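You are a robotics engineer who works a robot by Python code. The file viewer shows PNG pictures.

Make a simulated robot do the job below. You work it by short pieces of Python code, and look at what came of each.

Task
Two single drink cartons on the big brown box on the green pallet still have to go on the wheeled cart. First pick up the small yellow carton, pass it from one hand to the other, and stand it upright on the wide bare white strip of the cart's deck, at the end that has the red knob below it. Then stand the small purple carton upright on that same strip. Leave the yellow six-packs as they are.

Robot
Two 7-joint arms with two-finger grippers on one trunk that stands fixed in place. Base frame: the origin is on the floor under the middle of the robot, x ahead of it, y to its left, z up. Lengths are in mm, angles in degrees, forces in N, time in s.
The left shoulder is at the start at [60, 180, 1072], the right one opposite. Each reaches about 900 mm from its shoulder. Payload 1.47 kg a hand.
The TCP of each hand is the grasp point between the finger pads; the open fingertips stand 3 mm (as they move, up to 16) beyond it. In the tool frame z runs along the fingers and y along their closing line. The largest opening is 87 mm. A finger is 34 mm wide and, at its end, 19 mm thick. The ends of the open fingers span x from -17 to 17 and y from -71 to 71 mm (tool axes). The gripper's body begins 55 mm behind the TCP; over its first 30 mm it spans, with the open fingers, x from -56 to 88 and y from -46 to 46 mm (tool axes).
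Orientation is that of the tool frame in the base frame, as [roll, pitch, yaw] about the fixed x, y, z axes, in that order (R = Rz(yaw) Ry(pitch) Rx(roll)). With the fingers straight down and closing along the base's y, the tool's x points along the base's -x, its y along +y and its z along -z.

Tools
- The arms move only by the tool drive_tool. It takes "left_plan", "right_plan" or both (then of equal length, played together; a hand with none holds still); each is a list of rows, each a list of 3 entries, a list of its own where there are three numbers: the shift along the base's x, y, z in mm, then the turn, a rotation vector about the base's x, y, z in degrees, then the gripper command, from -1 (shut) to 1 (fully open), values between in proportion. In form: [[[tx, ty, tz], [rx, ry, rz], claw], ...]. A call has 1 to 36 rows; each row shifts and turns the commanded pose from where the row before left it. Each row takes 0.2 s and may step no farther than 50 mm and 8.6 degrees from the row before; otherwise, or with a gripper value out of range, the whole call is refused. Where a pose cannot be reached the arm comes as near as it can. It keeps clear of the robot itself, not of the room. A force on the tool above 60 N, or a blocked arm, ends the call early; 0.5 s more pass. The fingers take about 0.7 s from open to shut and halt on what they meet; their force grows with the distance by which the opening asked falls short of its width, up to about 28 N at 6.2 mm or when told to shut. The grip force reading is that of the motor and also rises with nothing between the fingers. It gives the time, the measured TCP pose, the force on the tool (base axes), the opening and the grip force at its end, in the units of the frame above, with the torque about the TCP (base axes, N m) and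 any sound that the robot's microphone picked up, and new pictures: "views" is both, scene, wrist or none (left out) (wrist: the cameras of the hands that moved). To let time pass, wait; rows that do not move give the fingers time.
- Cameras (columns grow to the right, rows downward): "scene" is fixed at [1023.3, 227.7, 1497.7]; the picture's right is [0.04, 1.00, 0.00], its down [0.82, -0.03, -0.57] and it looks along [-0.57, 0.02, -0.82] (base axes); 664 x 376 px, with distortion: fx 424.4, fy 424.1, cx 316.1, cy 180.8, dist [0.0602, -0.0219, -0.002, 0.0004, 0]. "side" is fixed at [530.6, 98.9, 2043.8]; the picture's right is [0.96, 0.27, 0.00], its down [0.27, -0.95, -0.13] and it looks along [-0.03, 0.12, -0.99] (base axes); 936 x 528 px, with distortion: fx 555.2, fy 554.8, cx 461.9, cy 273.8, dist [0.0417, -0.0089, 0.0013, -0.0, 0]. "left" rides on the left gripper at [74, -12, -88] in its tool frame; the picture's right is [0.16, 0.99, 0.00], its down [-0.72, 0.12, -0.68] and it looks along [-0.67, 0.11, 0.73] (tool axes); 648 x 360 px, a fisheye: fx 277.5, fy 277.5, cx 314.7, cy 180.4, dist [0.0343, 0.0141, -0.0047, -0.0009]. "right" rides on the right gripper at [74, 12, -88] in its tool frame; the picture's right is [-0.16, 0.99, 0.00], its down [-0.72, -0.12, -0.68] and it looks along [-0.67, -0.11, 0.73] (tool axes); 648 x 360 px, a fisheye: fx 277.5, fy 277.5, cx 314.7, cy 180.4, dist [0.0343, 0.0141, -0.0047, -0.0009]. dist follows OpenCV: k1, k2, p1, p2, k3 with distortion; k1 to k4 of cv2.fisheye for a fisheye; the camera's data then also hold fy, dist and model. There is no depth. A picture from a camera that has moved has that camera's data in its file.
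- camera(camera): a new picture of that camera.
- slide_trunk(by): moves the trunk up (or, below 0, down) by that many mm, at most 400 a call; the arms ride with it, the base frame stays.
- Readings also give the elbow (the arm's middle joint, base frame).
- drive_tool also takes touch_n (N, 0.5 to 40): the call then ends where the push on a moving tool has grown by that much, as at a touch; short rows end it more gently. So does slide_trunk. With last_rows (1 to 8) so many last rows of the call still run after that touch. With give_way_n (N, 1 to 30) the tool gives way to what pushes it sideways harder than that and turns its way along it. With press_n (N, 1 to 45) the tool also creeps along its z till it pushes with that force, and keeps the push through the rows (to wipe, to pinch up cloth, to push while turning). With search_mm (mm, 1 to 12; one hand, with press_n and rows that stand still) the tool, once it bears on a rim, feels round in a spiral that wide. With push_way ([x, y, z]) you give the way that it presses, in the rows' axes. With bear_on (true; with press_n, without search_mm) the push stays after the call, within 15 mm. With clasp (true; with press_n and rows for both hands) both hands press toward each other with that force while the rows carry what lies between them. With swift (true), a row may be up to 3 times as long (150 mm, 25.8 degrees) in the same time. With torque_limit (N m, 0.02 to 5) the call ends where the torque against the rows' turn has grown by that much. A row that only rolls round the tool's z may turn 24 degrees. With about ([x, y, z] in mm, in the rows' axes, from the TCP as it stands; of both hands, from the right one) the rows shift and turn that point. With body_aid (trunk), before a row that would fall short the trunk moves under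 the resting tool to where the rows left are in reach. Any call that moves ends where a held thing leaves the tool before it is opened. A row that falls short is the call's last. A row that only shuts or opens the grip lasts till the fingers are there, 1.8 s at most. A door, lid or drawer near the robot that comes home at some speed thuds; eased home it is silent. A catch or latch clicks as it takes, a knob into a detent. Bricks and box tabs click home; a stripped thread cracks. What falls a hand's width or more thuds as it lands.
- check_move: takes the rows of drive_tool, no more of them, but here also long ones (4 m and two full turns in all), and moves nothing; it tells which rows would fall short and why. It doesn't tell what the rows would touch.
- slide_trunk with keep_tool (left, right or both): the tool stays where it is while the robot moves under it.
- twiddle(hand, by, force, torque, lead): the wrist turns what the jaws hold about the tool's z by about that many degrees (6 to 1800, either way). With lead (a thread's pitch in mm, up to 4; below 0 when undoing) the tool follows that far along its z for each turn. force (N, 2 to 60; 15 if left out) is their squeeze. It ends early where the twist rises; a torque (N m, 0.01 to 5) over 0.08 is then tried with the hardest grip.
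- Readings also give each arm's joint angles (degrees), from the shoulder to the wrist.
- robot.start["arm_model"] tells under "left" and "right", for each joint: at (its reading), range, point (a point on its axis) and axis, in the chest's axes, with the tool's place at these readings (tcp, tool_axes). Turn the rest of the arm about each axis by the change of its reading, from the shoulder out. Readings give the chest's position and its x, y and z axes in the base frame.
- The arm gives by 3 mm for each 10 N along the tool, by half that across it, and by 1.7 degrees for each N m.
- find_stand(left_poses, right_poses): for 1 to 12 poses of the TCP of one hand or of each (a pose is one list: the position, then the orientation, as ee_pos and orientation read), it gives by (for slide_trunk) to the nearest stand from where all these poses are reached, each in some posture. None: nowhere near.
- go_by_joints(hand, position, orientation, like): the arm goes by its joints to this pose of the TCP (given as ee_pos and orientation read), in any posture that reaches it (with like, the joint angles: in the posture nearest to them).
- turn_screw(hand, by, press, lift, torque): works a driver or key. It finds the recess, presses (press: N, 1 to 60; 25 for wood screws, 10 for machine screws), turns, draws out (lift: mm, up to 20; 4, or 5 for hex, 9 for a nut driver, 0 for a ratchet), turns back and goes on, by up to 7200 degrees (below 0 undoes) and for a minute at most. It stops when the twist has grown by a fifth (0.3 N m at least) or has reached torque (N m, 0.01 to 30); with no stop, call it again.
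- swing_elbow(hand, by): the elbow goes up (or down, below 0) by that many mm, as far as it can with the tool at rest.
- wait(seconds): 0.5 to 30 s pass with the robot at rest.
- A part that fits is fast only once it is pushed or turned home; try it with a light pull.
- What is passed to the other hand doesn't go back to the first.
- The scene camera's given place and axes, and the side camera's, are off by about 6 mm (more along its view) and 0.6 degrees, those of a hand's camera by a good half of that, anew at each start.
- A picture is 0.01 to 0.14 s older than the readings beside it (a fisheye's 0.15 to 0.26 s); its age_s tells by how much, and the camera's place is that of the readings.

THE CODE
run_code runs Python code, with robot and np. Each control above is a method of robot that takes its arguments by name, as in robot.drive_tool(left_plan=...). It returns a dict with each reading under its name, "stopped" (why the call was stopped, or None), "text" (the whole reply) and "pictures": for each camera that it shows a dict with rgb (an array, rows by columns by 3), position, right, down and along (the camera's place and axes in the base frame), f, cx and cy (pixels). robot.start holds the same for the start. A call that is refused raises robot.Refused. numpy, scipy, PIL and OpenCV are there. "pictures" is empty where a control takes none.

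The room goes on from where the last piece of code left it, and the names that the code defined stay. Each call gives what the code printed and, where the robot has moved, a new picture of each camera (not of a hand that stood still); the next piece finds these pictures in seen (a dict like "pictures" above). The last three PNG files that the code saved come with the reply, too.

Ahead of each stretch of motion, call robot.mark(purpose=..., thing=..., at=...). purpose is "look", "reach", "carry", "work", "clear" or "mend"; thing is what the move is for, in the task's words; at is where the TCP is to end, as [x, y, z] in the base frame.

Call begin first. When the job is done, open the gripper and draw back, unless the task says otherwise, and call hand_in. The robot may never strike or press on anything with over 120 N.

Request:
begin()

```text
The code runs in /workdir/runs/start0.
t: 0.0
left_ee_pos: [338.8, 411.3, 910.2]
left_orientation: [179.9, 0.1, -180.0]
left_contact_force: [0.3, 0.2, 0.4]
left_moment: [0.02, 0.02, -0.01]
left_finger_gap: 86.7
left_finger_force: 0.1
left_joint angles: [30.0, 11.7, -7.3, 130.2, -30.6, 29.3, -11.3]
left_elbow: [154.1, 353.5, 1378.2]
right_ee_pos: [527.3, 100.2, 920.9]
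right_orientation: [180.0, 0.0, -180.0]
right_contact_force: [0.0, 0.2, -0.3]
right_moment: [-0.02, 0.03, 0.0]
right_finger_gap: 86.8
right_finger_force: 0.1
right_joint angles: [-36.5, 53.1, -8.4, 90.6, -14.1, 47.9, 41.4]
right_elbow: [313.4, -70.4, 1310.5]
trunk travel left (down, up): [-72.0, 158.0]
chest position: [30.6, -0.0, 1073.9]
chest axes: [[1.0, 0.0, 0.0], [0.0, 1.0, 0.0], [0.0, 0.0, 1.0]]
at 0 s; pictures: scene, right, left, side
```

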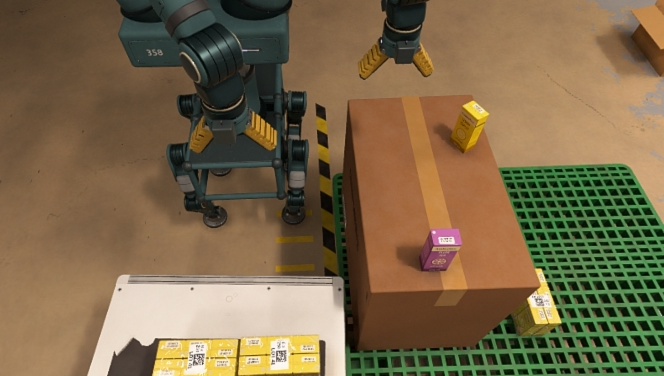

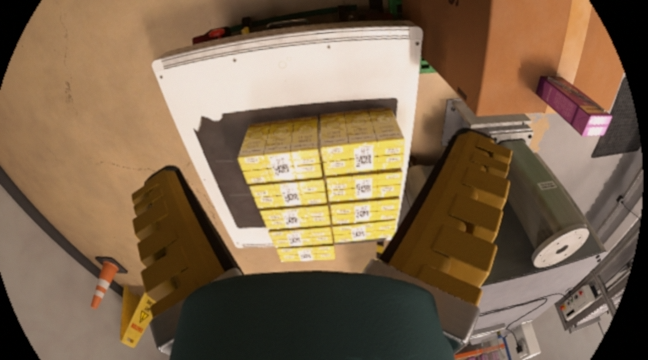

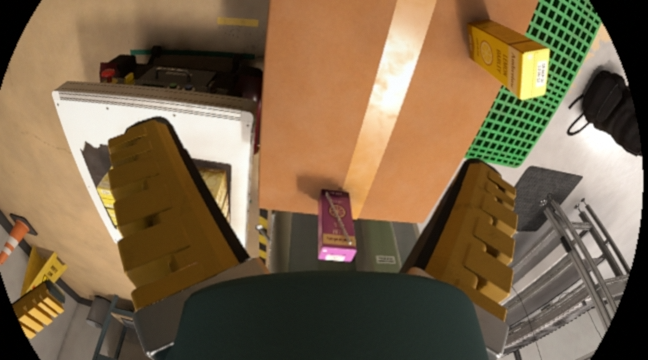

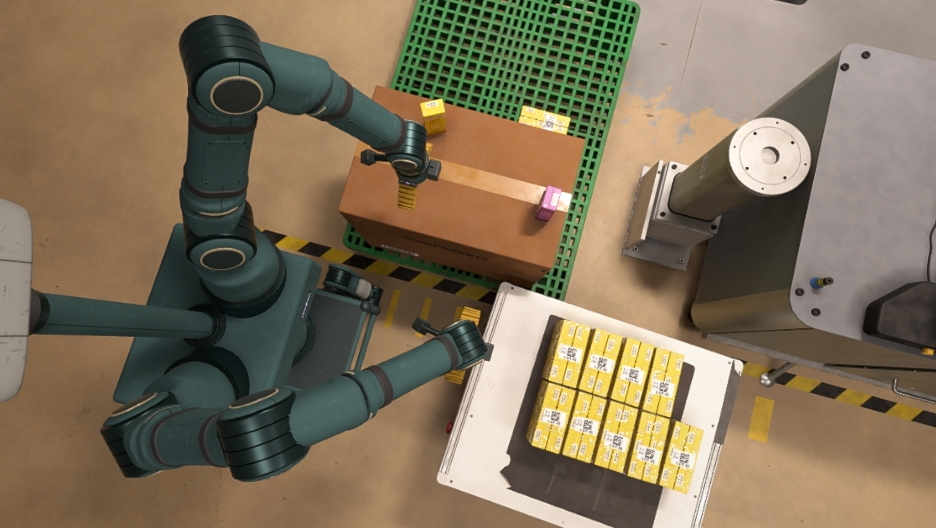

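```python
from PIL import Image
import cv2, json
S=robot.start
print(S.keys())
for k,p in S['pictures'].items():
    print(k,{a:(b if a!='rgb' else b.shape) for a,b in p.items()})
    Image.fromarray(p['rgb']).save(f'start_{k}.png')
print(S['arm_model'])
def crop(p,box,s,name):
    im=Image.fromarray(p['rgb'] if isinstance(p,dict) else p).crop(box)
    im=im.resize((im.width*s,im.height*s),Image.BICUBIC); im.save(name); return im
P0=S['pictures']
crop(P0['scene'],(400,80,540,290),5,'a.png')
crop(P0['side'],(400,80,600,240),5,'b.png')
crop(P0['left'],(290,0,580,290),3,'c.png')
```

```text
dict_keys(['stopped', 'text', 't', 'left_ee_pos', 'left_orientation', 'left_contact_force', 'left_moment', 'left_finger_gap', 'left_finger_force', 'left_joint angles', 'left_elbow', 'right_ee_pos', 'right_orientation', 'right_contact_force', 'right_moment', 'right_finger_gap', 'right_finger_force', 'right_joint angles', 'right_elbow', 'trunk travel left (down, up)', 'chest position', 'chest axes', 'pictures', 'arm_model'])
scene {'position': array([1023.3,  227.7, 1497.7]), 'right': array([0.0377, 0.9993, 0.    ]), 'down': array([ 0.8205, -0.031 , -0.5708]), 'along': array([-0.5704,  0.0215, -0.8211]), 'f': 424.4, 'cx': 316.1, 'cy': 180.8, 'fy': 424.1, 'dist': array([ 0.0602, -0.0219, -0.002 ,  0.0004,  0.    ]), 'model': 'radial', 'age_s': 0.019, 'rgb': (376, 664, 3)}
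right {'position': array([ 452.6,  112.9, 1009.6]), 'right': array([ 1.580e-01,  9.874e-01, -7.000e-04]), 'down': array([ 0.7241, -0.1153,  0.6799]), 'along': array([ 0.6713, -0.1079, -0.7333]), 'f': 277.5, 'cx': 314.7, 'cy': 180.4, 'fy': 277.5, 'dist': array([ 0.0343,  0.0141, -0.0047, -0.0009]), 'model': 'fisheye', 'age_s': 0.227, 'rgb': (360, 648, 3)}
left {'position': array([263.8, 399.6, 997.8]), 'right': array([-1.591e-01,  9.873e-01, -4.000e-04]), 'down': array([0.7239, 0.1169, 0.6799]), 'along': array([ 0.6714,  0.1079, -0.7332]), 'f': 277.5, 'cx': 314.7, 'cy': 180.4, 'fy': 277.5, 'dist': array([ 0.0343,  0.0141, -0.0047, -0.0009]), 'model': 'fisheye', 'age_s': 0.208, 'rgb': (360, 648, 3)}
side {'position': array([ 530.6,   98.9, 2043.8]), 'right': array([0.9629, 0.2699, 0.    ]), 'down': array([ 0.2677, -0.955 , -0.1275]), 'along': array([-0.0344,  0.1228, -0.9918]), 'f': 555.2, 'cx': 461.9, 'cy': 273.8, 'fy': 554.8, 'dist': array([ 0.0417, -0.0089,  0.0013, -0.    ,  0.    ]), 'model': 'radial', 'age_s': 0.044, 'rgb': (528, 936, 3)}
{'left': {'at': [29.96, 11.71, -7.28, 130.22, -30.57, 29.35, -11.26], 'range': [[-129.0, 129.0], [-84.0, 118.0], [-147.0, 147.0], [2.0, 147.0], [-164.0, 164.0], [-115.0, 115.0], [-172.0, 172.0]], 'point': [[30.0, 122.9, -155.6], [30.0, 179.7, 0.0], [49.2, 226.8, 96.7], [123.2, 354.9, 307.4], [198.8, 389.4, 229.5], [308.6, 411.3, 30.4], [308.6, 411.3, -39.6]], 'axis': [[0.0, 0.3429, 0.9394], [-0.4995, 0.8138, -0.2971], [-0.1758, -0.431, -0.8851], [-0.6029, 0.7579, -0.2493], [-0.4807, -0.0957, 0.8717], [-0.1952, 0.9808, 0.0], [0.0, 0.0, 1.0]], 'slides': [False, False, False, False, False, False, False], 'tcp': [308.6, 411.3, -162.0], 'tool_axes': [[-1.0, 0.0001, 0.0], [0.0001, 1.0, 0.0], [0.0, 0.0, -1.0]]}, 'right': {'at': [-36.48, 53.12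, -8.39, 90.6, -14.13, 47.91, 41.36], 'range': [[-129.0, 129.0], [-84.0, 118.0], [-147.0, 147.0], [2.0, 147.0], [-164.0, 164.0], [-115.0, 115.0], [-172.0, 172.0]], 'point': [[30.0, -122.9, -155.6], [30.0, -179.7, 0.0], [100.2, -153.4, 79.4], [285.3, -73.5, 239.7], [369.5, -11.5, 194.7], [496.9, 100.5, 41.6], [496.9, 100.5, -28.4]], 'axis': [[0.0, 0.3429, -0.9394], [-0.5946, 0.7553, 0.2757], [0.6432, 0.241, 0.7268], [-0.5179, 0.8361, 0.181], [0.5573, 0.4903, -0.6702], [-0.6607, 0.7507, -0.0002], [0.0002, -0.0001, -1.0]], 'slides': [False, False, False, False, False, False, False], 'tcp': [496.9, 100.5, -150.9], 'tool_axes': [[-1.0, 0.0001, -0.0002], [0.0001, 1.0, -0.0001], [0.0002, -0.0001, -1.0]]}}
at 0 s; pictures: a.png, b.png, c.png
```

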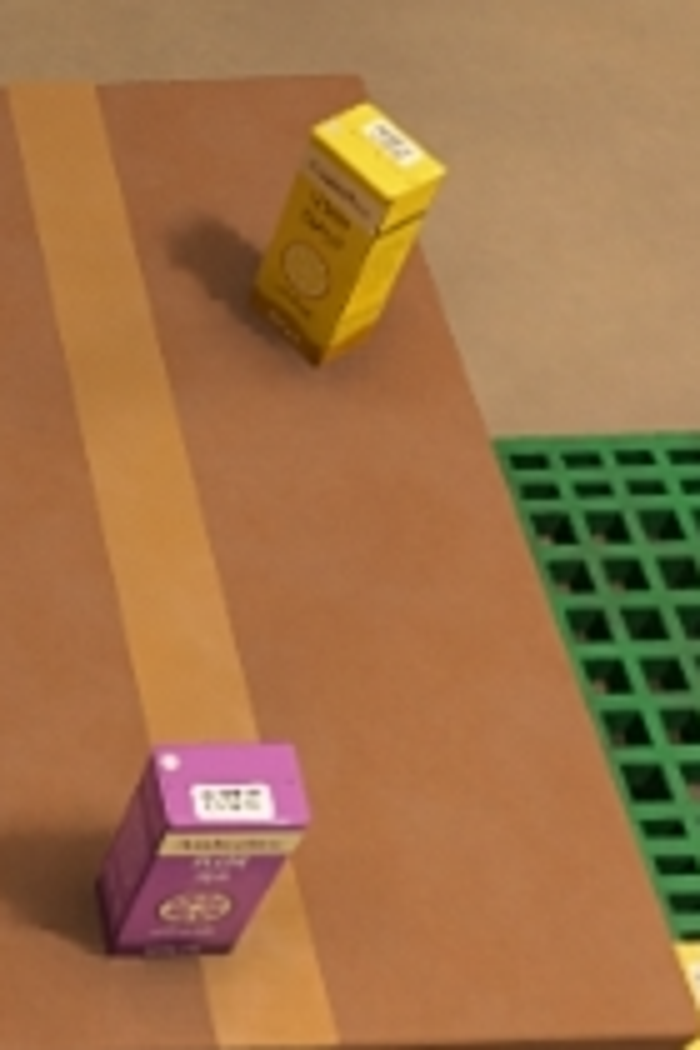

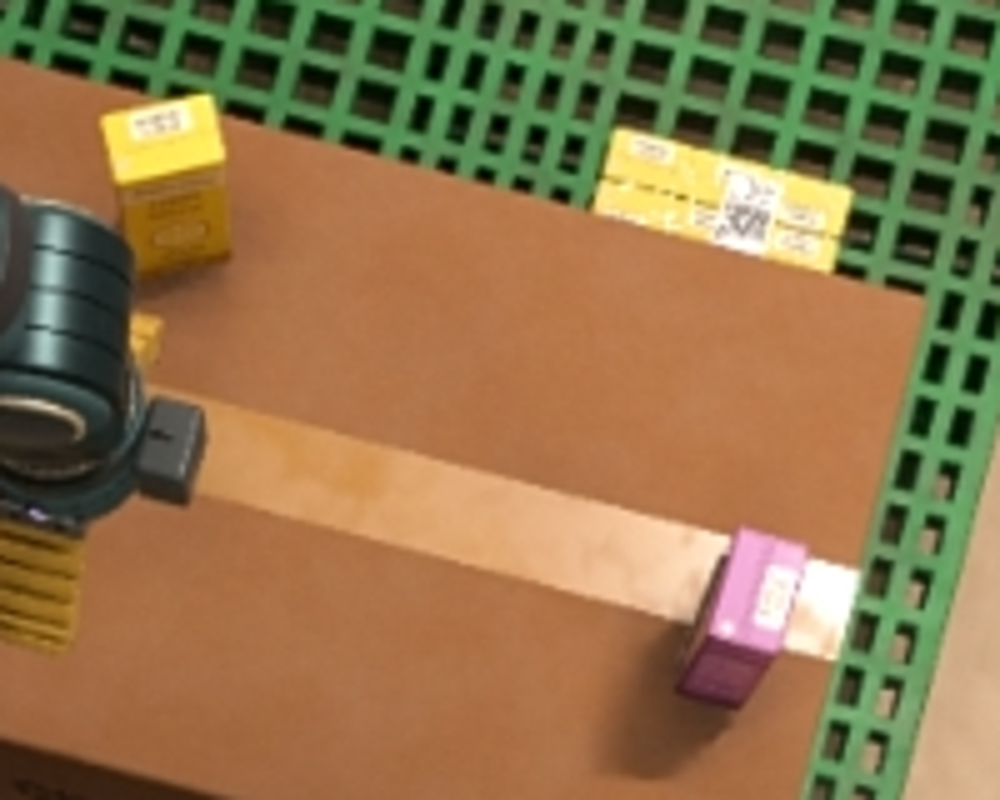

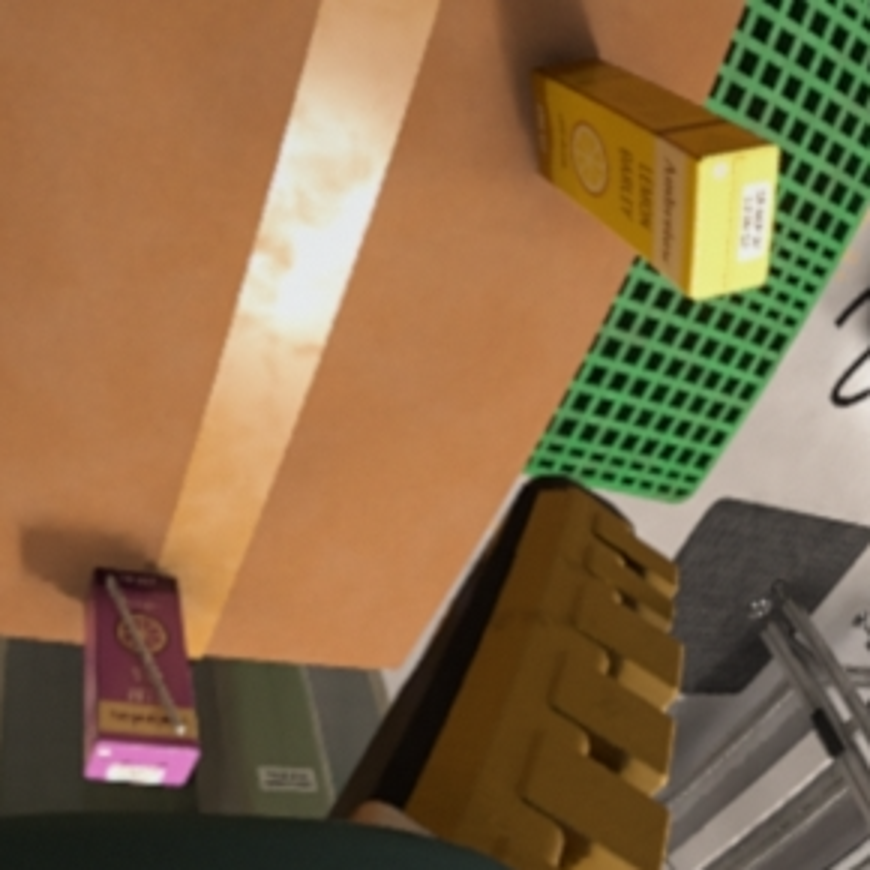

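```python
from scipy.spatial.transform import Rotation as Rot
from scipy.optimize import least_squares
np.set_printoptions(precision=1,suppress=True,linewidth=160)
def Kof(p): return np.array([[p['f'],0,p['cx']],[0,p.get('fy',p['f']),p['cy']],[0,0,1.]])
def Rof(p): return np.array([p['right'],p['down'],p['along']],float)
def ray(p,uv):
    a=np.array(uv,float).reshape(-1,1,2)
    if p['model']=='fisheye': n=cv2.fisheye.undistortPoints(a,Kof(p),np.array(p['dist'],float))
    else: n=cv2.undistortPoints(a,Kof(p),np.array(p['dist'],float))
    n=n.reshape(-1,2); d=np.c_[n,np.ones(len(n))]@Rof(p)
    d/=np.linalg.norm(d,axis=1)[:,None]
    return d if np.ndim(uv)>1 else d[0]
def proj(p,X):
    X=np.array(X,float); c=(X.reshape(-1,3)-p['position'])@Rof(p).T
    if p['model']=='fisheye':
        r=np.hypot(c[:,0],c[:,1]); th=np.arctan2(r,c[:,2]); k=p['dist']
        td=th*(1+k[0]*th**2+k[1]*th**4+k[2]*th**6+k[3]*th**8)
        uv=np.c_[p['cx']+p['f']*td*c[:,0]/r,p['cy']+p['fy']*td*c[:,1]/r]
    else:
        uv=cv2.projectPoints(c,np.zeros(3),np.zeros(3),Kof(p),np.array(p['dist'],float))[0].reshape(-1,2)
    return uv if X.ndim>1 else uv[0]
def onz(p,uv,z):
    d=ray(p,uv); return p['position']+d*((z-p['position'][2])/d[...,2])[...,None]
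def tri(obs):
    A=np.zeros((3,3));b=np.zeros(3)
    for p,uv in obs:
        d=ray(p,uv);M=np.eye(3)-np.outer(d,d);A+=M;b+=M@p['position']
    X=np.linalg.solve(A,b)
    return X,[round(float(np.linalg.norm(np.cross(X-p['position'],ray(p,uv)))),1) for p,uv in obs]
def un(uv,o,s): return (np.array(uv,float)+.5)/s-.5+np.array(o)
sc=lambda *uv:(P0['scene'],un(uv,(400,80),5)); sd=lambda *uv:(P0['side'],un(uv,(400,80),5)); lf=lambda *uv:(P0['left'],un(uv,(290,0),3))
Yobs={'t--':[sc(312,130),sd(115,183),lf(695,157)],'t-+':[sc(366,102),sd(102,116),lf(778,147)],'t++':[sc(447,170),sd(213,95),lf(768,283)],'t+-':[sc(392,200),sd(226,160),lf(693,299)],
'b--':[sc(250,302),lf(533,72)],'b+-':[sc(318,365),sd(230,256),lf(540,172)]}
for k,o in Yobs.items(): print('Y',k,*tri(o))
Pobs={'t--':[sc(155,745),sd(708,634),lf(93,741)],'t-+':[sc(293,744),sd(742,528),lf(199,748)],'t++':[sc(310,826),sd(807,547),lf(187,785)],'t+-':[sc(167,829),sd(777,654),lf(85,777)],
'b--':[sc(97,880),sd(678,689),lf(94,568)],'b+-':[sc(107,955),sd(740,709)]}
for k,o in Pobs.items(): print('P',k,*tri(o))
crop(P0['scene'],(70,250,370,376),4,'a.png')
crop(P0['side'],(410,260,760,528),3,'b.png')
crop(P0['right'],(130,0,460,280),3,'c.png')
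```

```text
Y t-- [285.4 613.6 742.6] [2.4, 5.1, 7.0]
Y t-+ [269.7 643.2 746.3] [3.6, 5.4, 8.7]
Y t++ [318.5 669.  747.9] [3.4, 6.9, 9.8]
Y t+- [334.8 639.6 745.4] [3.0, 6.1, 8.5]
Y b-- [283.8 620.6 609.1] [2.5, 2.5]
Y b+- [331.9 642.  611.9] [0.8, 4.9, 4.4]
P t-- [626.7 467.6 751.8] [2.5, 3.3, 1.4]
P t-+ [628.  523.7 750.3] [1.4, 3.0, 2.8]
P t++ [662.  523.6 751.4] [3.7, 4.9, 5.8]
P t+- [661.8 467.3 751.7] [3.1, 4.3, 3.3]
P b-- [626.6 470.6 622.9] [1.5, 1.3, 0.6]
P b+- [660.  470.7 616.5] [0.9, 0.9]
at 0 s; pictures: a.png, b.png, c.png
```

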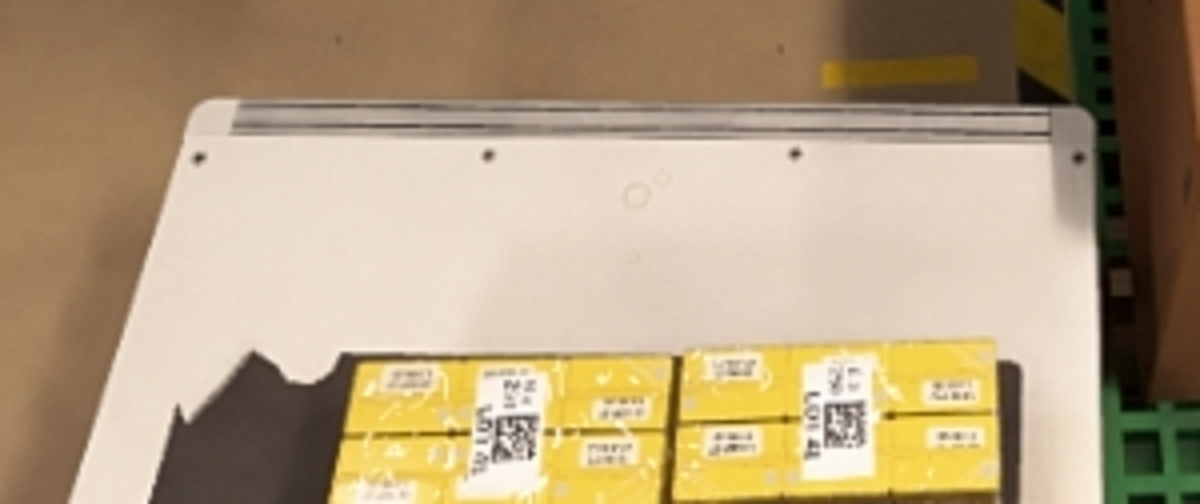

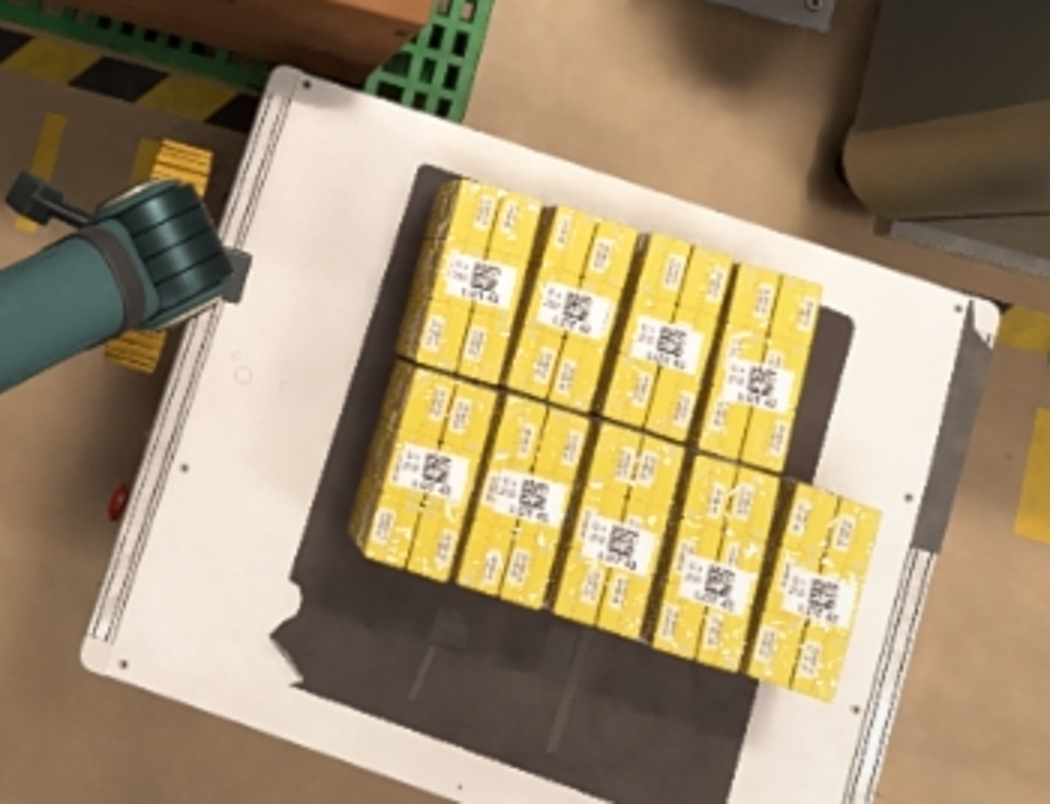

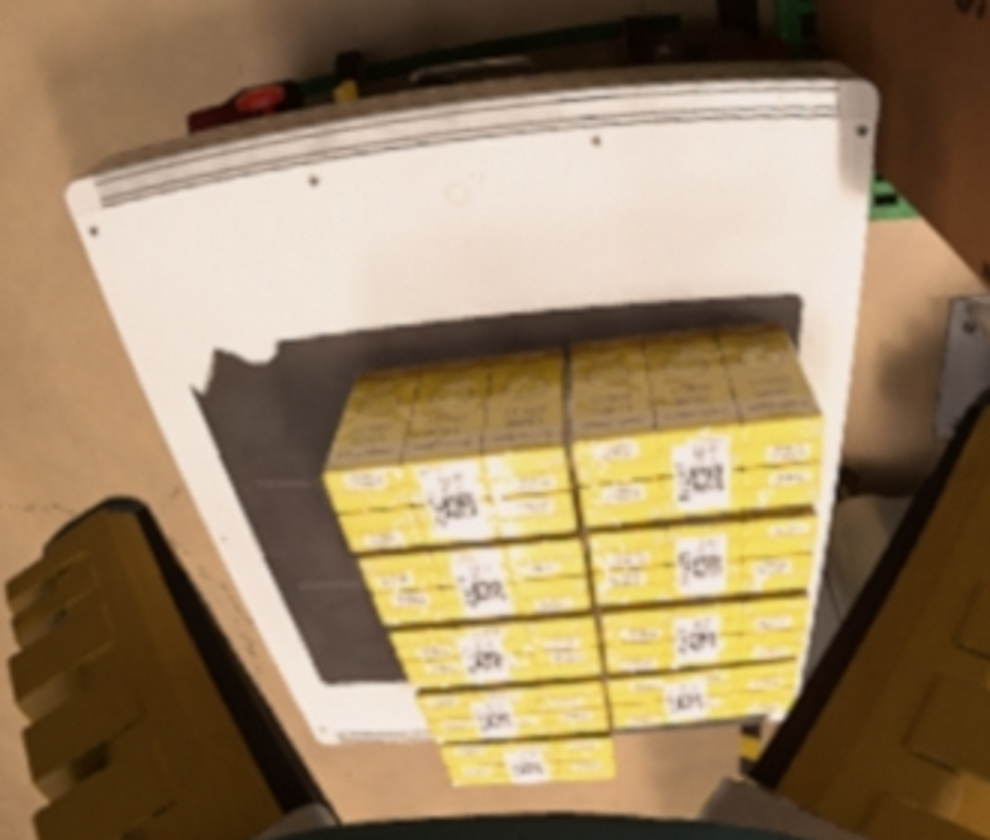

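```python
crop(P0['left'],(40,40,290,230),4,'a.png')
crop(P0['scene'],(330,30,560,310),4,'b.png')
crop(P0['side'],(325,70,605,290),4,'c.png')
```

```text
at 0 s; pictures: a.png, b.png, c.png
```

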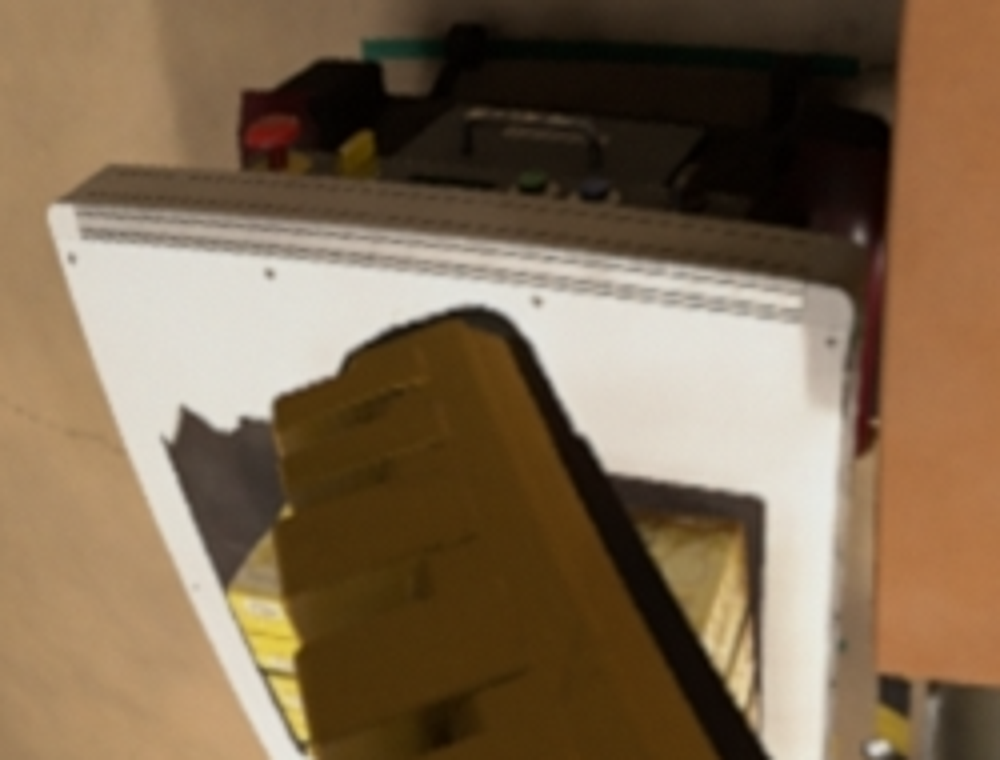

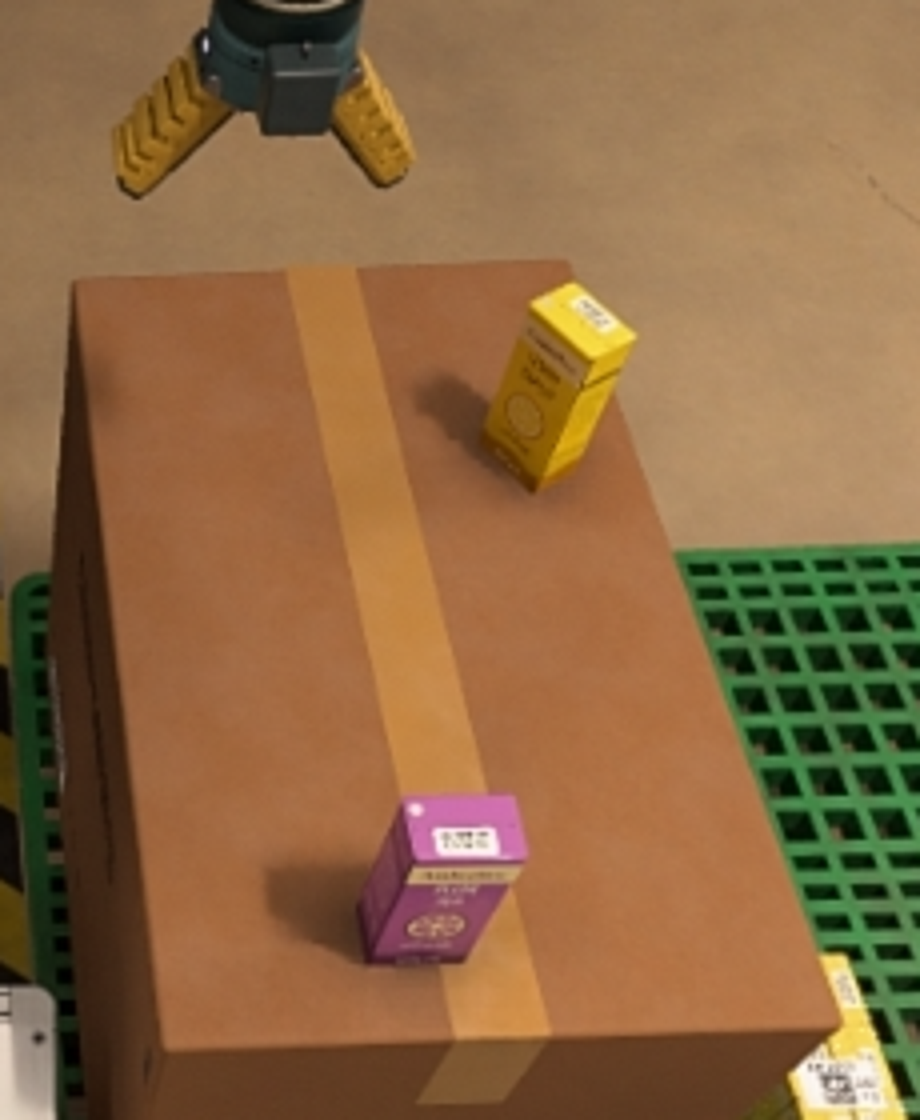

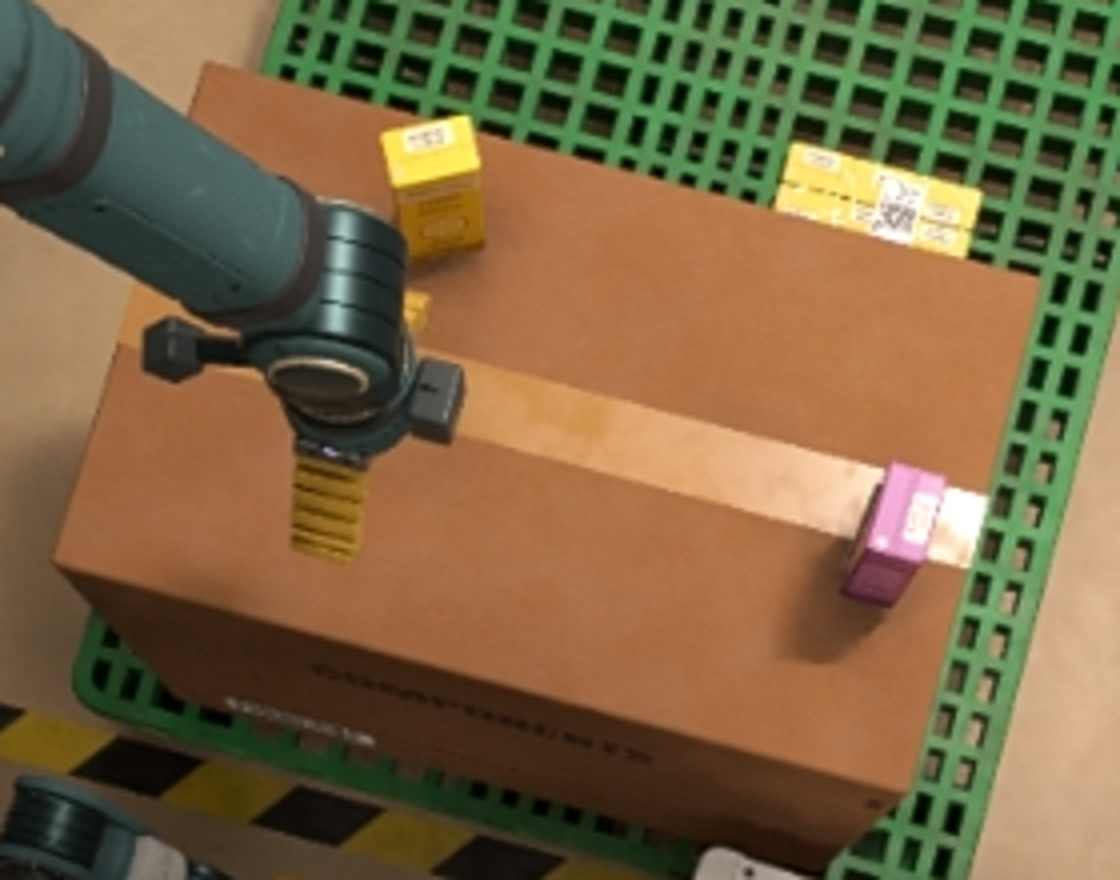

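```python
def U(cam,o,s,PP=None):
    PP=PP or P0
    return lambda *uv:(cam,PP[cam],un(uv,o,s))
sc=U('scene',(400,80),5); sd=U('side',(400,80),5); lf=U('left',(290,0),3)
sc2=U('scene',(70,250),4); sd2=U('side',(410,260),3); rt2=U('right',(130,0),3); lf2=U('left',(40,40),4)
sc3=U('scene',(330,30),4); sd3=U('side',(325,70),4); rt=U('right',(0,0),1)
deck={'s1':[sc2(198,157),sd2(123,664),rt2(94,231),lf2(72,259)],'s2':[sc2(488,154),sd2(184,467),rt2(314,181),lf2(269,273)],
's3':[sc2(795,153),rt2(596,141),lf2(537,301)],'s4':[sc2(1079,158),sd2(306,84),rt2(862,131),lf2(831,342)],
'ring':[sc2(636,196),sd2(243,375),rt2(456,193)],'m1':[sc2(253,349),sd2(271,636),rt2(216,348),lf2(183,405)],'m2':[sc2(178,404),sd2(293,685),rt2(191,386),lf2(162,437)],
'm3':[sc2(1021,361),sd2(419,163),rt2(802,294),lf2(765,496)]}
box={'b--':[sc3(76,280),sd3(54,562)],'b-+':[sc3(569,259),sd3(207,61)],'b++':[sc3(840,1027),sd3(1040,281),lf(400,668)],'b+-':[sc3(163,1050),sd3(908,792),lf2(878,673)],
'tp1':[sc3(455,1039),sd3(971,568)],'tp2':[sc3(552,1036),sd3(988,497),lf(203,657)],'tp3':[sc3(286,268),sd3(118,343)]}
Yobs={(-1,-1,1):[sc(312,130),sd(115,183),lf(695,157)],(-1,1,1):[sc(366,102),sd(102,116),lf(778,147)],(1,1,1):[sc(447,170),sd(213,95),lf(768,283)],(1,-1,1):[sc(392,200),sd(226,160),lf(693,299)],
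(-1,-1,0):[sc(250,302),lf(533,72)],(1,-1,0):[sc(318,365),sd(230,256),lf(540,172)],(-1,1,0):[lf(598,60)]}
Pobs={(-1,1,1):[sc(155,745),sd(708,634),lf(93,741)],(1,1,1):[sc(293,744),sd(742,528),lf(199,748)],(1,-1,1):[sc(310,826),sd(807,547),lf(187,785)],(-1,-1,1):[sc(167,829),sd(777,654),lf(85,777)],
(-1,1,0):[sc(97,880),sd(678,689),lf(94,568)],(-1,-1,0):[sc(107,955),sd(740,709)],(1,-1,0):[sc(232,954)],(1,1,0):[lf(177,574)]}
cams=['scene','side','left','right']
def adj(p,d):
    q=dict(p);R=Rof(p);q['position']=p['position']+R.T@d[:3]
    R2=Rot.from_rotvec(np.radians(d[3:])).as_matrix()@R
    q['right'],q['down'],q['along']=R2;return q
def corner(c,dims,zb,k):
    a=np.radians(c[2]);u=np.array([np.cos(a),np.sin(a),0]);v=np.array([-np.sin(a),np.cos(a),0])
    return np.array([c[0],c[1],zb])+u*k[0]*dims[0]/2+v*k[1]*dims[1]/2+np.array([0,0,dims[2]*k[2]])
def unpack(x):
    D={c:x[6*i:6*i+6] for i,c in enumerate(cams)}
    return D,x[24],x[25],x[26:29],x[29:32],x[32:35],x[35:38],x[38:].reshape(-1,2)
extra=[]
def res(x):
    D,zd,zb,cy,dy,cp,dp,pts=unpack(x);r=[]
    for c in cams:
        s=np.array([4,4,6,.4,.4,.4])*(1 if c in('scene','side') else .55);r+=list(D[c]/s)
    def add(X,obs,sg=.5):
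        for c,p,uv in obs: r.extend((proj(adj(p,D[c]),X)-uv)/sg)
    i=0
    for grp,z in((deck,zd),(box,zb)):
        for k,o in grp.items(): add(np.r_[pts[i],z],o);i+=1
    for k,o in Yobs.items(): add(corner(cy,dy,zb,k),o)
    for k,o in Pobs.items(): add(corner(cp,dp,zb,k),o)
    return np.array(r)
def solve():
    pts=[tri([(p,uv) for c,p,uv in o])[0][:2] for g in(deck,box) for o in g.values()]
    x0=np.r_[np.zeros(24),500,615,302,641,28,56,34,133,644,495,90,56,34,133,np.ravel(pts)]
    s=least_squares(res,x0,loss='soft_l1',x_scale='jac')
    sig=np.sqrt(np.diag(np.linalg.inv(s.jac.T@s.jac)))
    print('rms',np.sqrt(np.mean(s.fun**2)),np.abs(s.fun).max())
    o=unpack(s.x);e=unpack(sig)
    for c in cams: print(c,np.round(o[0][c],2).tolist())
    for n,a,b in zip('zd zb cy dy cp dp'.split(),o[1:],e[1:]): print(n,np.round(a,1),'+-',np.round(b,1))
    for k,pnt in zip(list(deck)+list(box),o[-1]): print(k,pnt)
    return o
D,zd,zb,cy,dy,cp,dp,pts=solve()
A0={c:adj(P0[c],D[c]) for c in cams}
print('six', tri([(A0['scene'],un((358,362),(70,250),4)),(A0['side'],un((364,556),(410,260),3)),(A0['right'],un((324,472),(130,0),3))]))
print('six', tri([(A0['scene'],un((996,340),(70,250),4)),(A0['side'],un((459,181),(410,260),3)),(A0['right'],un((820,414),(130,0),3))]))
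print('knob', tri([(A0['left'],un((272,132),(40,40),4)),(A0['side'],un((119,502),(410,260),3)),(A0['right'],un((260,98),(130,0),3))]))
for uv in [(280,341),(550,311),(456,95),(456,135)]: print(onz(A0['right'],un(uv,(130,0),3),zd))
```

```text
rms 0.9281202078028178 3.4697434765666912
scene [3.71, -6.84, -1.41, -0.29, 0.45, -0.22]
side [-1.18, -0.63, -2.8, -0.05, 0.12, -0.18]
left [-1.37, -0.57, 7.73, 0.21, 0.2, -0.17]
right [0.23, 0.45, 0.14, 0.09, -0.03, 0.24]
zd 450.2 +- 4.6
zb 630.0 +- 4.0
cy [302.9 633.8  28.6] +- [3.  3.2 0.7]
dy [ 53.   34.3 126.6] +- [0.7 0.8 1.1]
cp [638.2 492.2  89.2] +- [3.1 2.5 0.7]
dp [ 54.   34.6 126.8] +- [0.7 0.9 1.3]
s1 [ 595.6 -264.8]
s2 [602.3 -81.7]
s3 [610.5 114.3]
s4 [620.5 296.5]
ring [632.9  14.6]
m1 [ 717.2 -204.5]
m2 [ 747.1 -240.7]
m3 [743.9 252.7]
b-- [121.8 350.4]
b-+ [120.  706.1]
b++ [694.2 706.4]
b+- [695.8 351.7]
tp1 [697.5 504.8]
tp2 [697.  555.2]
tp3 [118.6 503. ]
six (array([762.9, -95.7, 577. ]), [0.4, 0.7, 1.0])
six (array([765.4, 235.7, 575.5]), [2.4, 2.1, 1.2])
knob (array([ 552.9, -143.6,  339.9]), [0.0, 0.6, 0.6])
[ 722.  -148.6  450.2]
[734.6  63.4 450.2]
[564.   28.6 450.2]
[591.2  22.9 450.2]
at 0 s; pictures: none, as the robot has not moved
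```

```python
crop(P0['scene'],(160,20,300,170),7,'a.png')
crop(P0['side'],(390,285,510,405),8,'b.png')
crop(P0['right'],(100,100,548,360),3,'c.png')
```

```text
at 0 s; pictures: a.png, b.png, c.png
```

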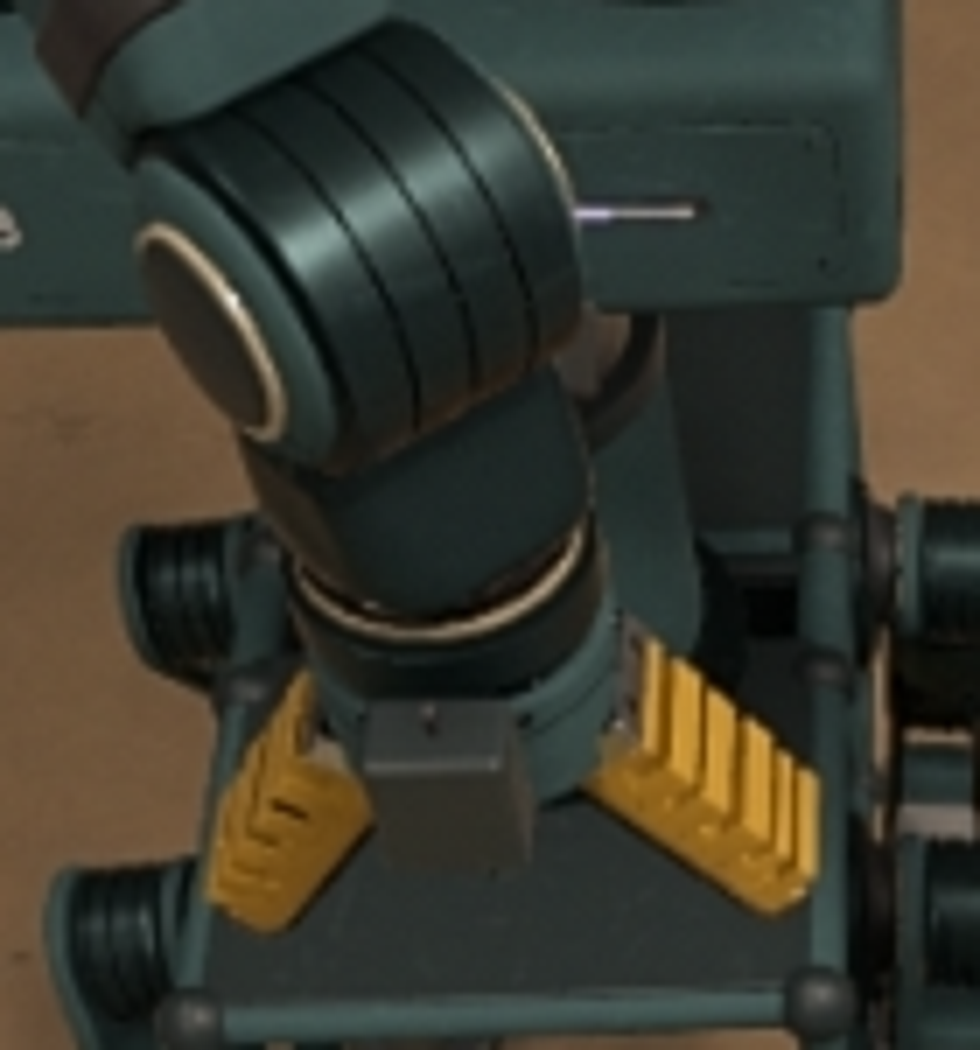

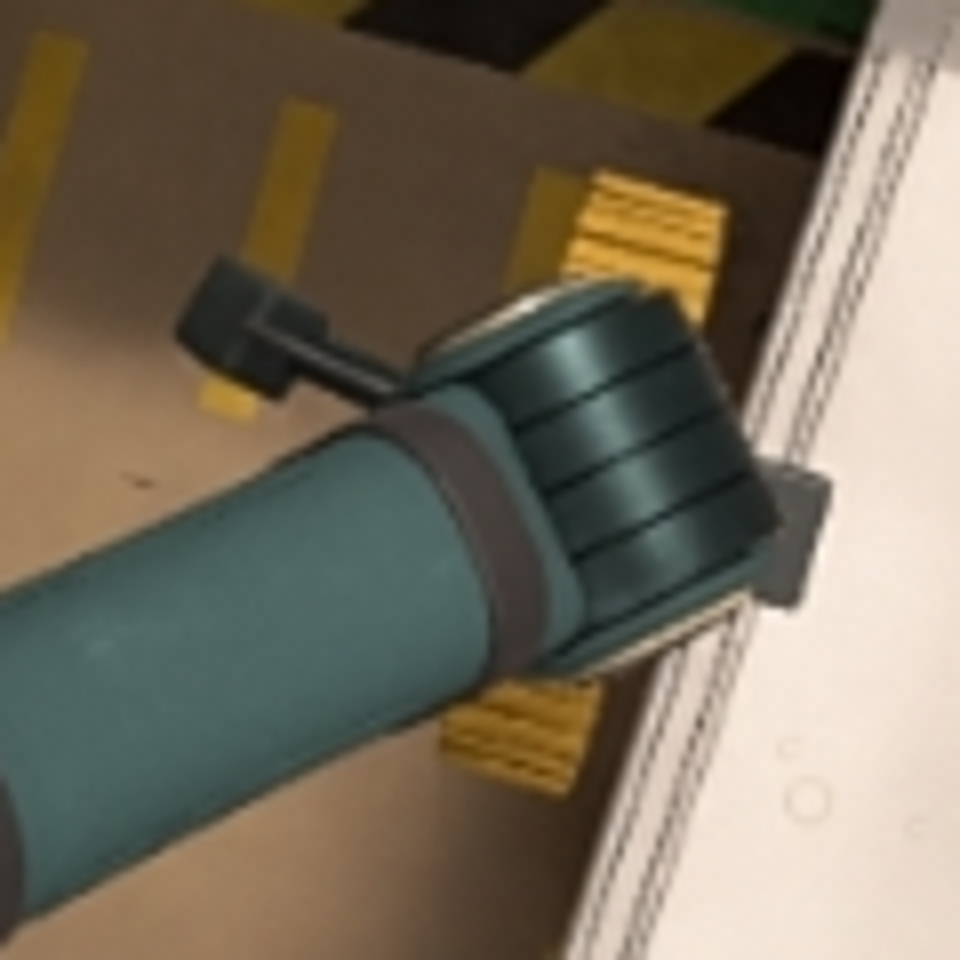

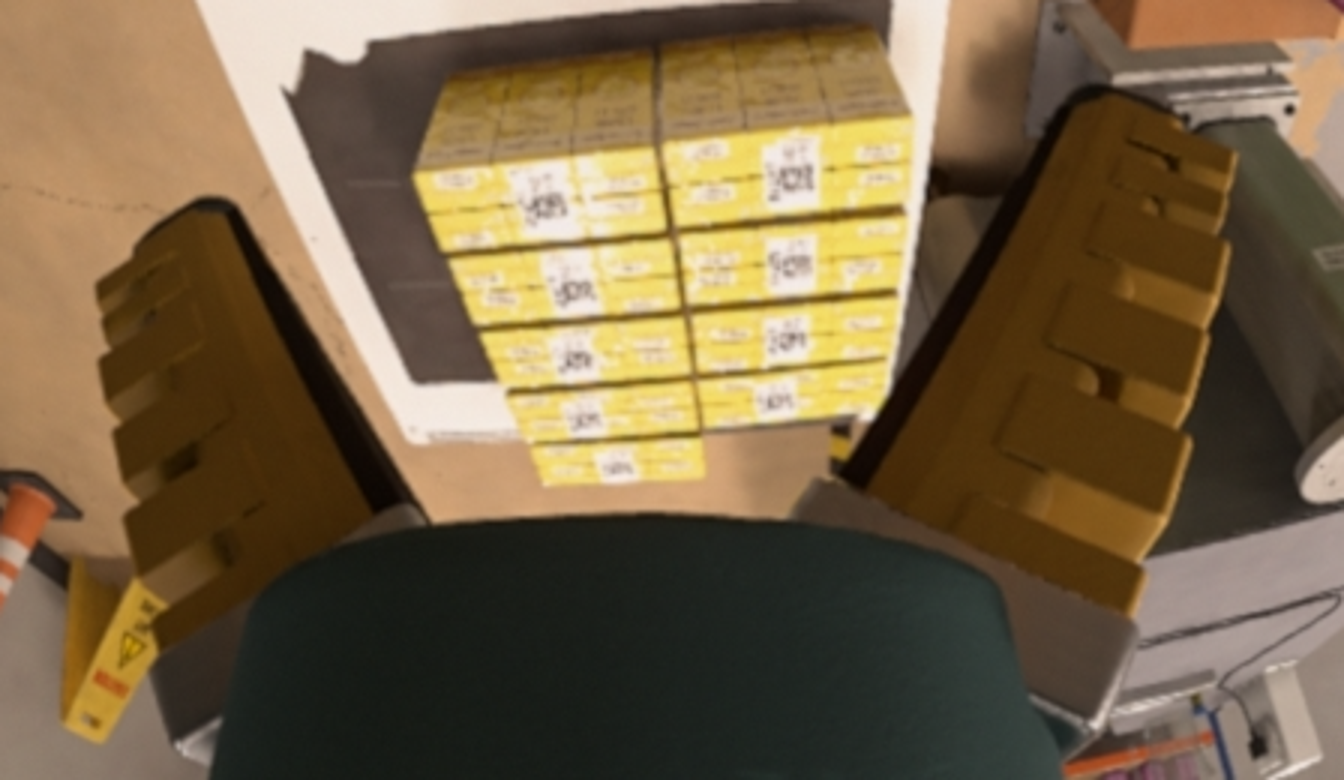

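```python
def Rrpy(o): return Rot.from_euler('xyz',o,degrees=True).as_matrix()
def rpy(R): return Rot.from_matrix(R).as_euler('xyz',degrees=True)
def toolcam(p,pos,o):
    R=Rrpy(o);q=dict(p);q['position']=R.T@(p['position']-np.array(pos))
    for k in('right','down','along'): q[k]=R.T@p[k]
    return q
tc=toolcam(P0['right'],S['right_ee_pos'],S['right_orientation']);print(tc['position'])
def onplane(p,uv,n,d0):
    d=ray(p,uv);n=np.array(n,float);return p['position']+d*(d0-n@p['position'])/(n@d)
for xx in(17,12):
  for uv in [(200,200),(235,205),(225,220),(300,370),(372,510),(1100,88),(1068,98),(1075,110),(975,295),(868,485),(1235,155),(1190,440)]:
    print(xx,uv,onplane(tc,un(uv,(100,100),3),[1,0,0],xx))
for uv in [(240,215),(412,503),(1060,108),(843,470)]:print(uv,onplane(tc,un(uv,(100,100),3),[1,0,0],-15))
ts=toolcam(A0['scene'],S['right_ee_pos'],S['right_orientation'])
for uv in [(280,935),(372,825),(765,915),(580,792)]: print('scene',uv,onplane(ts,un(uv,(160,20),7),[1,0,0],-14))
ts=toolcam(A0['scene'],S['left_ee_pos'],S['left_orientation'])
for uv in [(137,197),(235,110),(383,187),(333,132)]: print('sceneL',uv,onplane(ts,un(uv,(330,30),4),[1,0,0],-14))
ts=toolcam(A0['side'],S['right_ee_pos'],S['right_orientation'])
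for uv in [(597,170),(728,208),(440,757),(570,797)]: print('side',uv,onplane(ts,un(uv,(390,285),8),[0,0,1],-12))
```

```text
[ 74.7  12.7 -88.7]
17 (200, 200) [ 17.  -60.1  -6.2]
17 (235, 205) [ 17.  -52.8  -8.7]
17 (225, 220) [ 17.  -53.2 -11.7]
17 (300, 370) [ 17.  -32.3 -38.8]
17 (372, 510) [ 17.  -20.2 -55.4]
17 (1100, 88) [17.  60.8 -7.2]
17 (1068, 98) [17.  55.6 -8.7]
17 (1075, 110) [ 17.   55.5 -11.2]
17 (975, 295) [ 17.   34.4 -38.1]
17 (868, 485) [ 17.   21.  -56.4]
17 (1235, 155) [ 17.   72.  -22.6]
17 (1190, 440) [ 17.   48.5 -57.1]
12 (200, 200) [ 12.  -66.4   1. ]
12 (235, 205) [ 12.  -58.5  -1.8]
12 (225, 220) [ 12.  -58.9  -5. ]
12 (300, 370) [ 12.  -36.2 -34.5]
12 (372, 510) [ 12.  -23.1 -52.5]
12 (1100, 88) [12.  64.9 -0.1]
12 (1068, 98) [12.  59.4 -1.7]
12 (1075, 110) [12.  59.2 -4.5]
12 (975, 295) [ 12.   36.3 -33.7]
12 (868, 485) [ 12.   21.7 -53.5]
12 (1235, 155) [ 12.   77.1 -16.9]
12 (1190, 440) [ 12.   51.6 -54.3]
(240, 215) [-15.  -86.2  31.9]
(412, 503) [-15.  -32.8 -35.9]
(1060, 108) [-15.   76.6  32.8]
(843, 470) [-15.   22.8 -35.9]
scene (280, 935) [-14.  -61.    0.9]
scene (372, 825) [-14.  -29.7 -39.5]
scene (765, 915) [-14.   60.4  -1. ]
scene (580, 792) [-14.   21.4 -49.1]
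sceneL (137, 197) [-14.  -63.2  -0.2]
sceneL (235, 110) [-14.  -20.2 -52.1]
sceneL (383, 187) [-14.   61.8  -0.5]
sceneL (333, 132) [-14.   29.9 -36.6]
side (597, 170) [ 17.2  75.7 -12. ]
side (728, 208) [-16.9  75.3 -12. ]
side (440, 757) [ 16.  -74.1 -12. ]
side (570, 797) [-17.5 -74.8 -12. ]
at 0 s; pictures: none, as the robot has not moved
```

```python
tsR=toolcam(A0['scene'],S['right_ee_pos'],S['right_orientation']);tdR=toolcam(A0['side'],S['right_ee_pos'],S['right_orientation'])
tsL=toolcam(A0['scene'],S['left_ee_pos'],S['left_orientation']);tdL=toolcam(A0['side'],S['left_ee_pos'],S['left_orientation'])
for uv in [(368,768),(503,763),(385,872),(530,868)]: print('block',uv,onplane(tsR,un(uv,(160,20),7),[1,0,0],-56))
for uv in [(270,75),(340,73),(264,134),(328,133)]: print('blockL',uv,onplane(tsL,un(uv,(330,30),4),[1,0,0],-56))
for uv in [(832,475),(798,610),(175,330),(222,256),(278,398),(328,330),(290,283),(400,390)]: print('side',uv,onplane(tdR,un(uv,(390,285),8),[0,0,1],-97))
AM=S['arm_model'];CH=np.array(S['chest position'])
def fk(h,q,ch=CH,allp=False):
    m=AM[h];R=np.eye(3);t=np.zeros(3);ps=[]
    for a,pt,q0,qi in zip(m['axis'],m['point'],m['at'],q):
        a=np.array(a);pt=np.array(pt);ps.append(R@pt+t+ch)
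        Ri=Rot.from_rotvec(a/np.linalg.norm(a)*np.radians(qi-q0)).as_matrix()
        t=t+R@(pt-Ri@pt);R=R@Ri
    out=(R@np.array(m['tcp'])+t+ch,R@np.array(m['tool_axes']).T)
    return out+(ps,) if allp else out
def Rh(head,tilt):
    # heading of the block side; tilt of the fingers from straight down toward the heading
    return Rot.from_euler('z',head,degrees=True).as_matrix()@Rot.from_euler('y',-tilt,degrees=True).as_matrix()@np.diag([-1.,1,-1])
print(Rh(90,65).round(2).tolist())
def pose(p,R): return list(map(float,p))+list(map(float,rpy(R)))
r=robot.find_stand(left_poses=[pose((303,634,737),Rh(28.6,10)),pose((440,410,800),Rh(-90,10)),pose((638,492,737),Rh(-90,0)),pose((660,160,557),Rh(-90,0))],
 right_poses=[pose((440,400,750),Rh(90,65)),pose((645,-40,508),Rh(20,65))])
print(r['text'])
```

```text
block (368, 768) [ -56.   -12.6 -105.6]
block (503, 763) [ -56.    16.2 -105.9]
block (385, 872) [-56.  -16.  -71.3]
block (530, 868) [-56.   16.2 -71.2]
blockL (270, 75) [ -56.   -17.1 -104.4]
blockL (340, 73) [ -56.    14.  -103.9]
blockL (264, 134) [-56. -15. -72.]
blockL (328, 133) [-56.   14.5 -71.1]
side (832, 475) [-54.9  16.7 -97. ]
side (798, 610) [-55.3 -14.9 -97. ]
side (175, 330) [ 99.7   8.3 -97. ]
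side (222, 256) [ 94.   27.5 -97. ]
side (278, 398) [ 72.5  -0.4 -97. ]
side (328, 330) [ 65.7  17.7 -97. ]
side (290, 283) [ 77.1  25.7 -97. ]
side (400, 390) [ 46.    8.9 -97. ]
[[-0.0, -1.0, 0.0], [-0.42, 0.0, 0.91], [-0.91, 0.0, -0.42]]
by: None
at 0 s; pictures: scene, side
```

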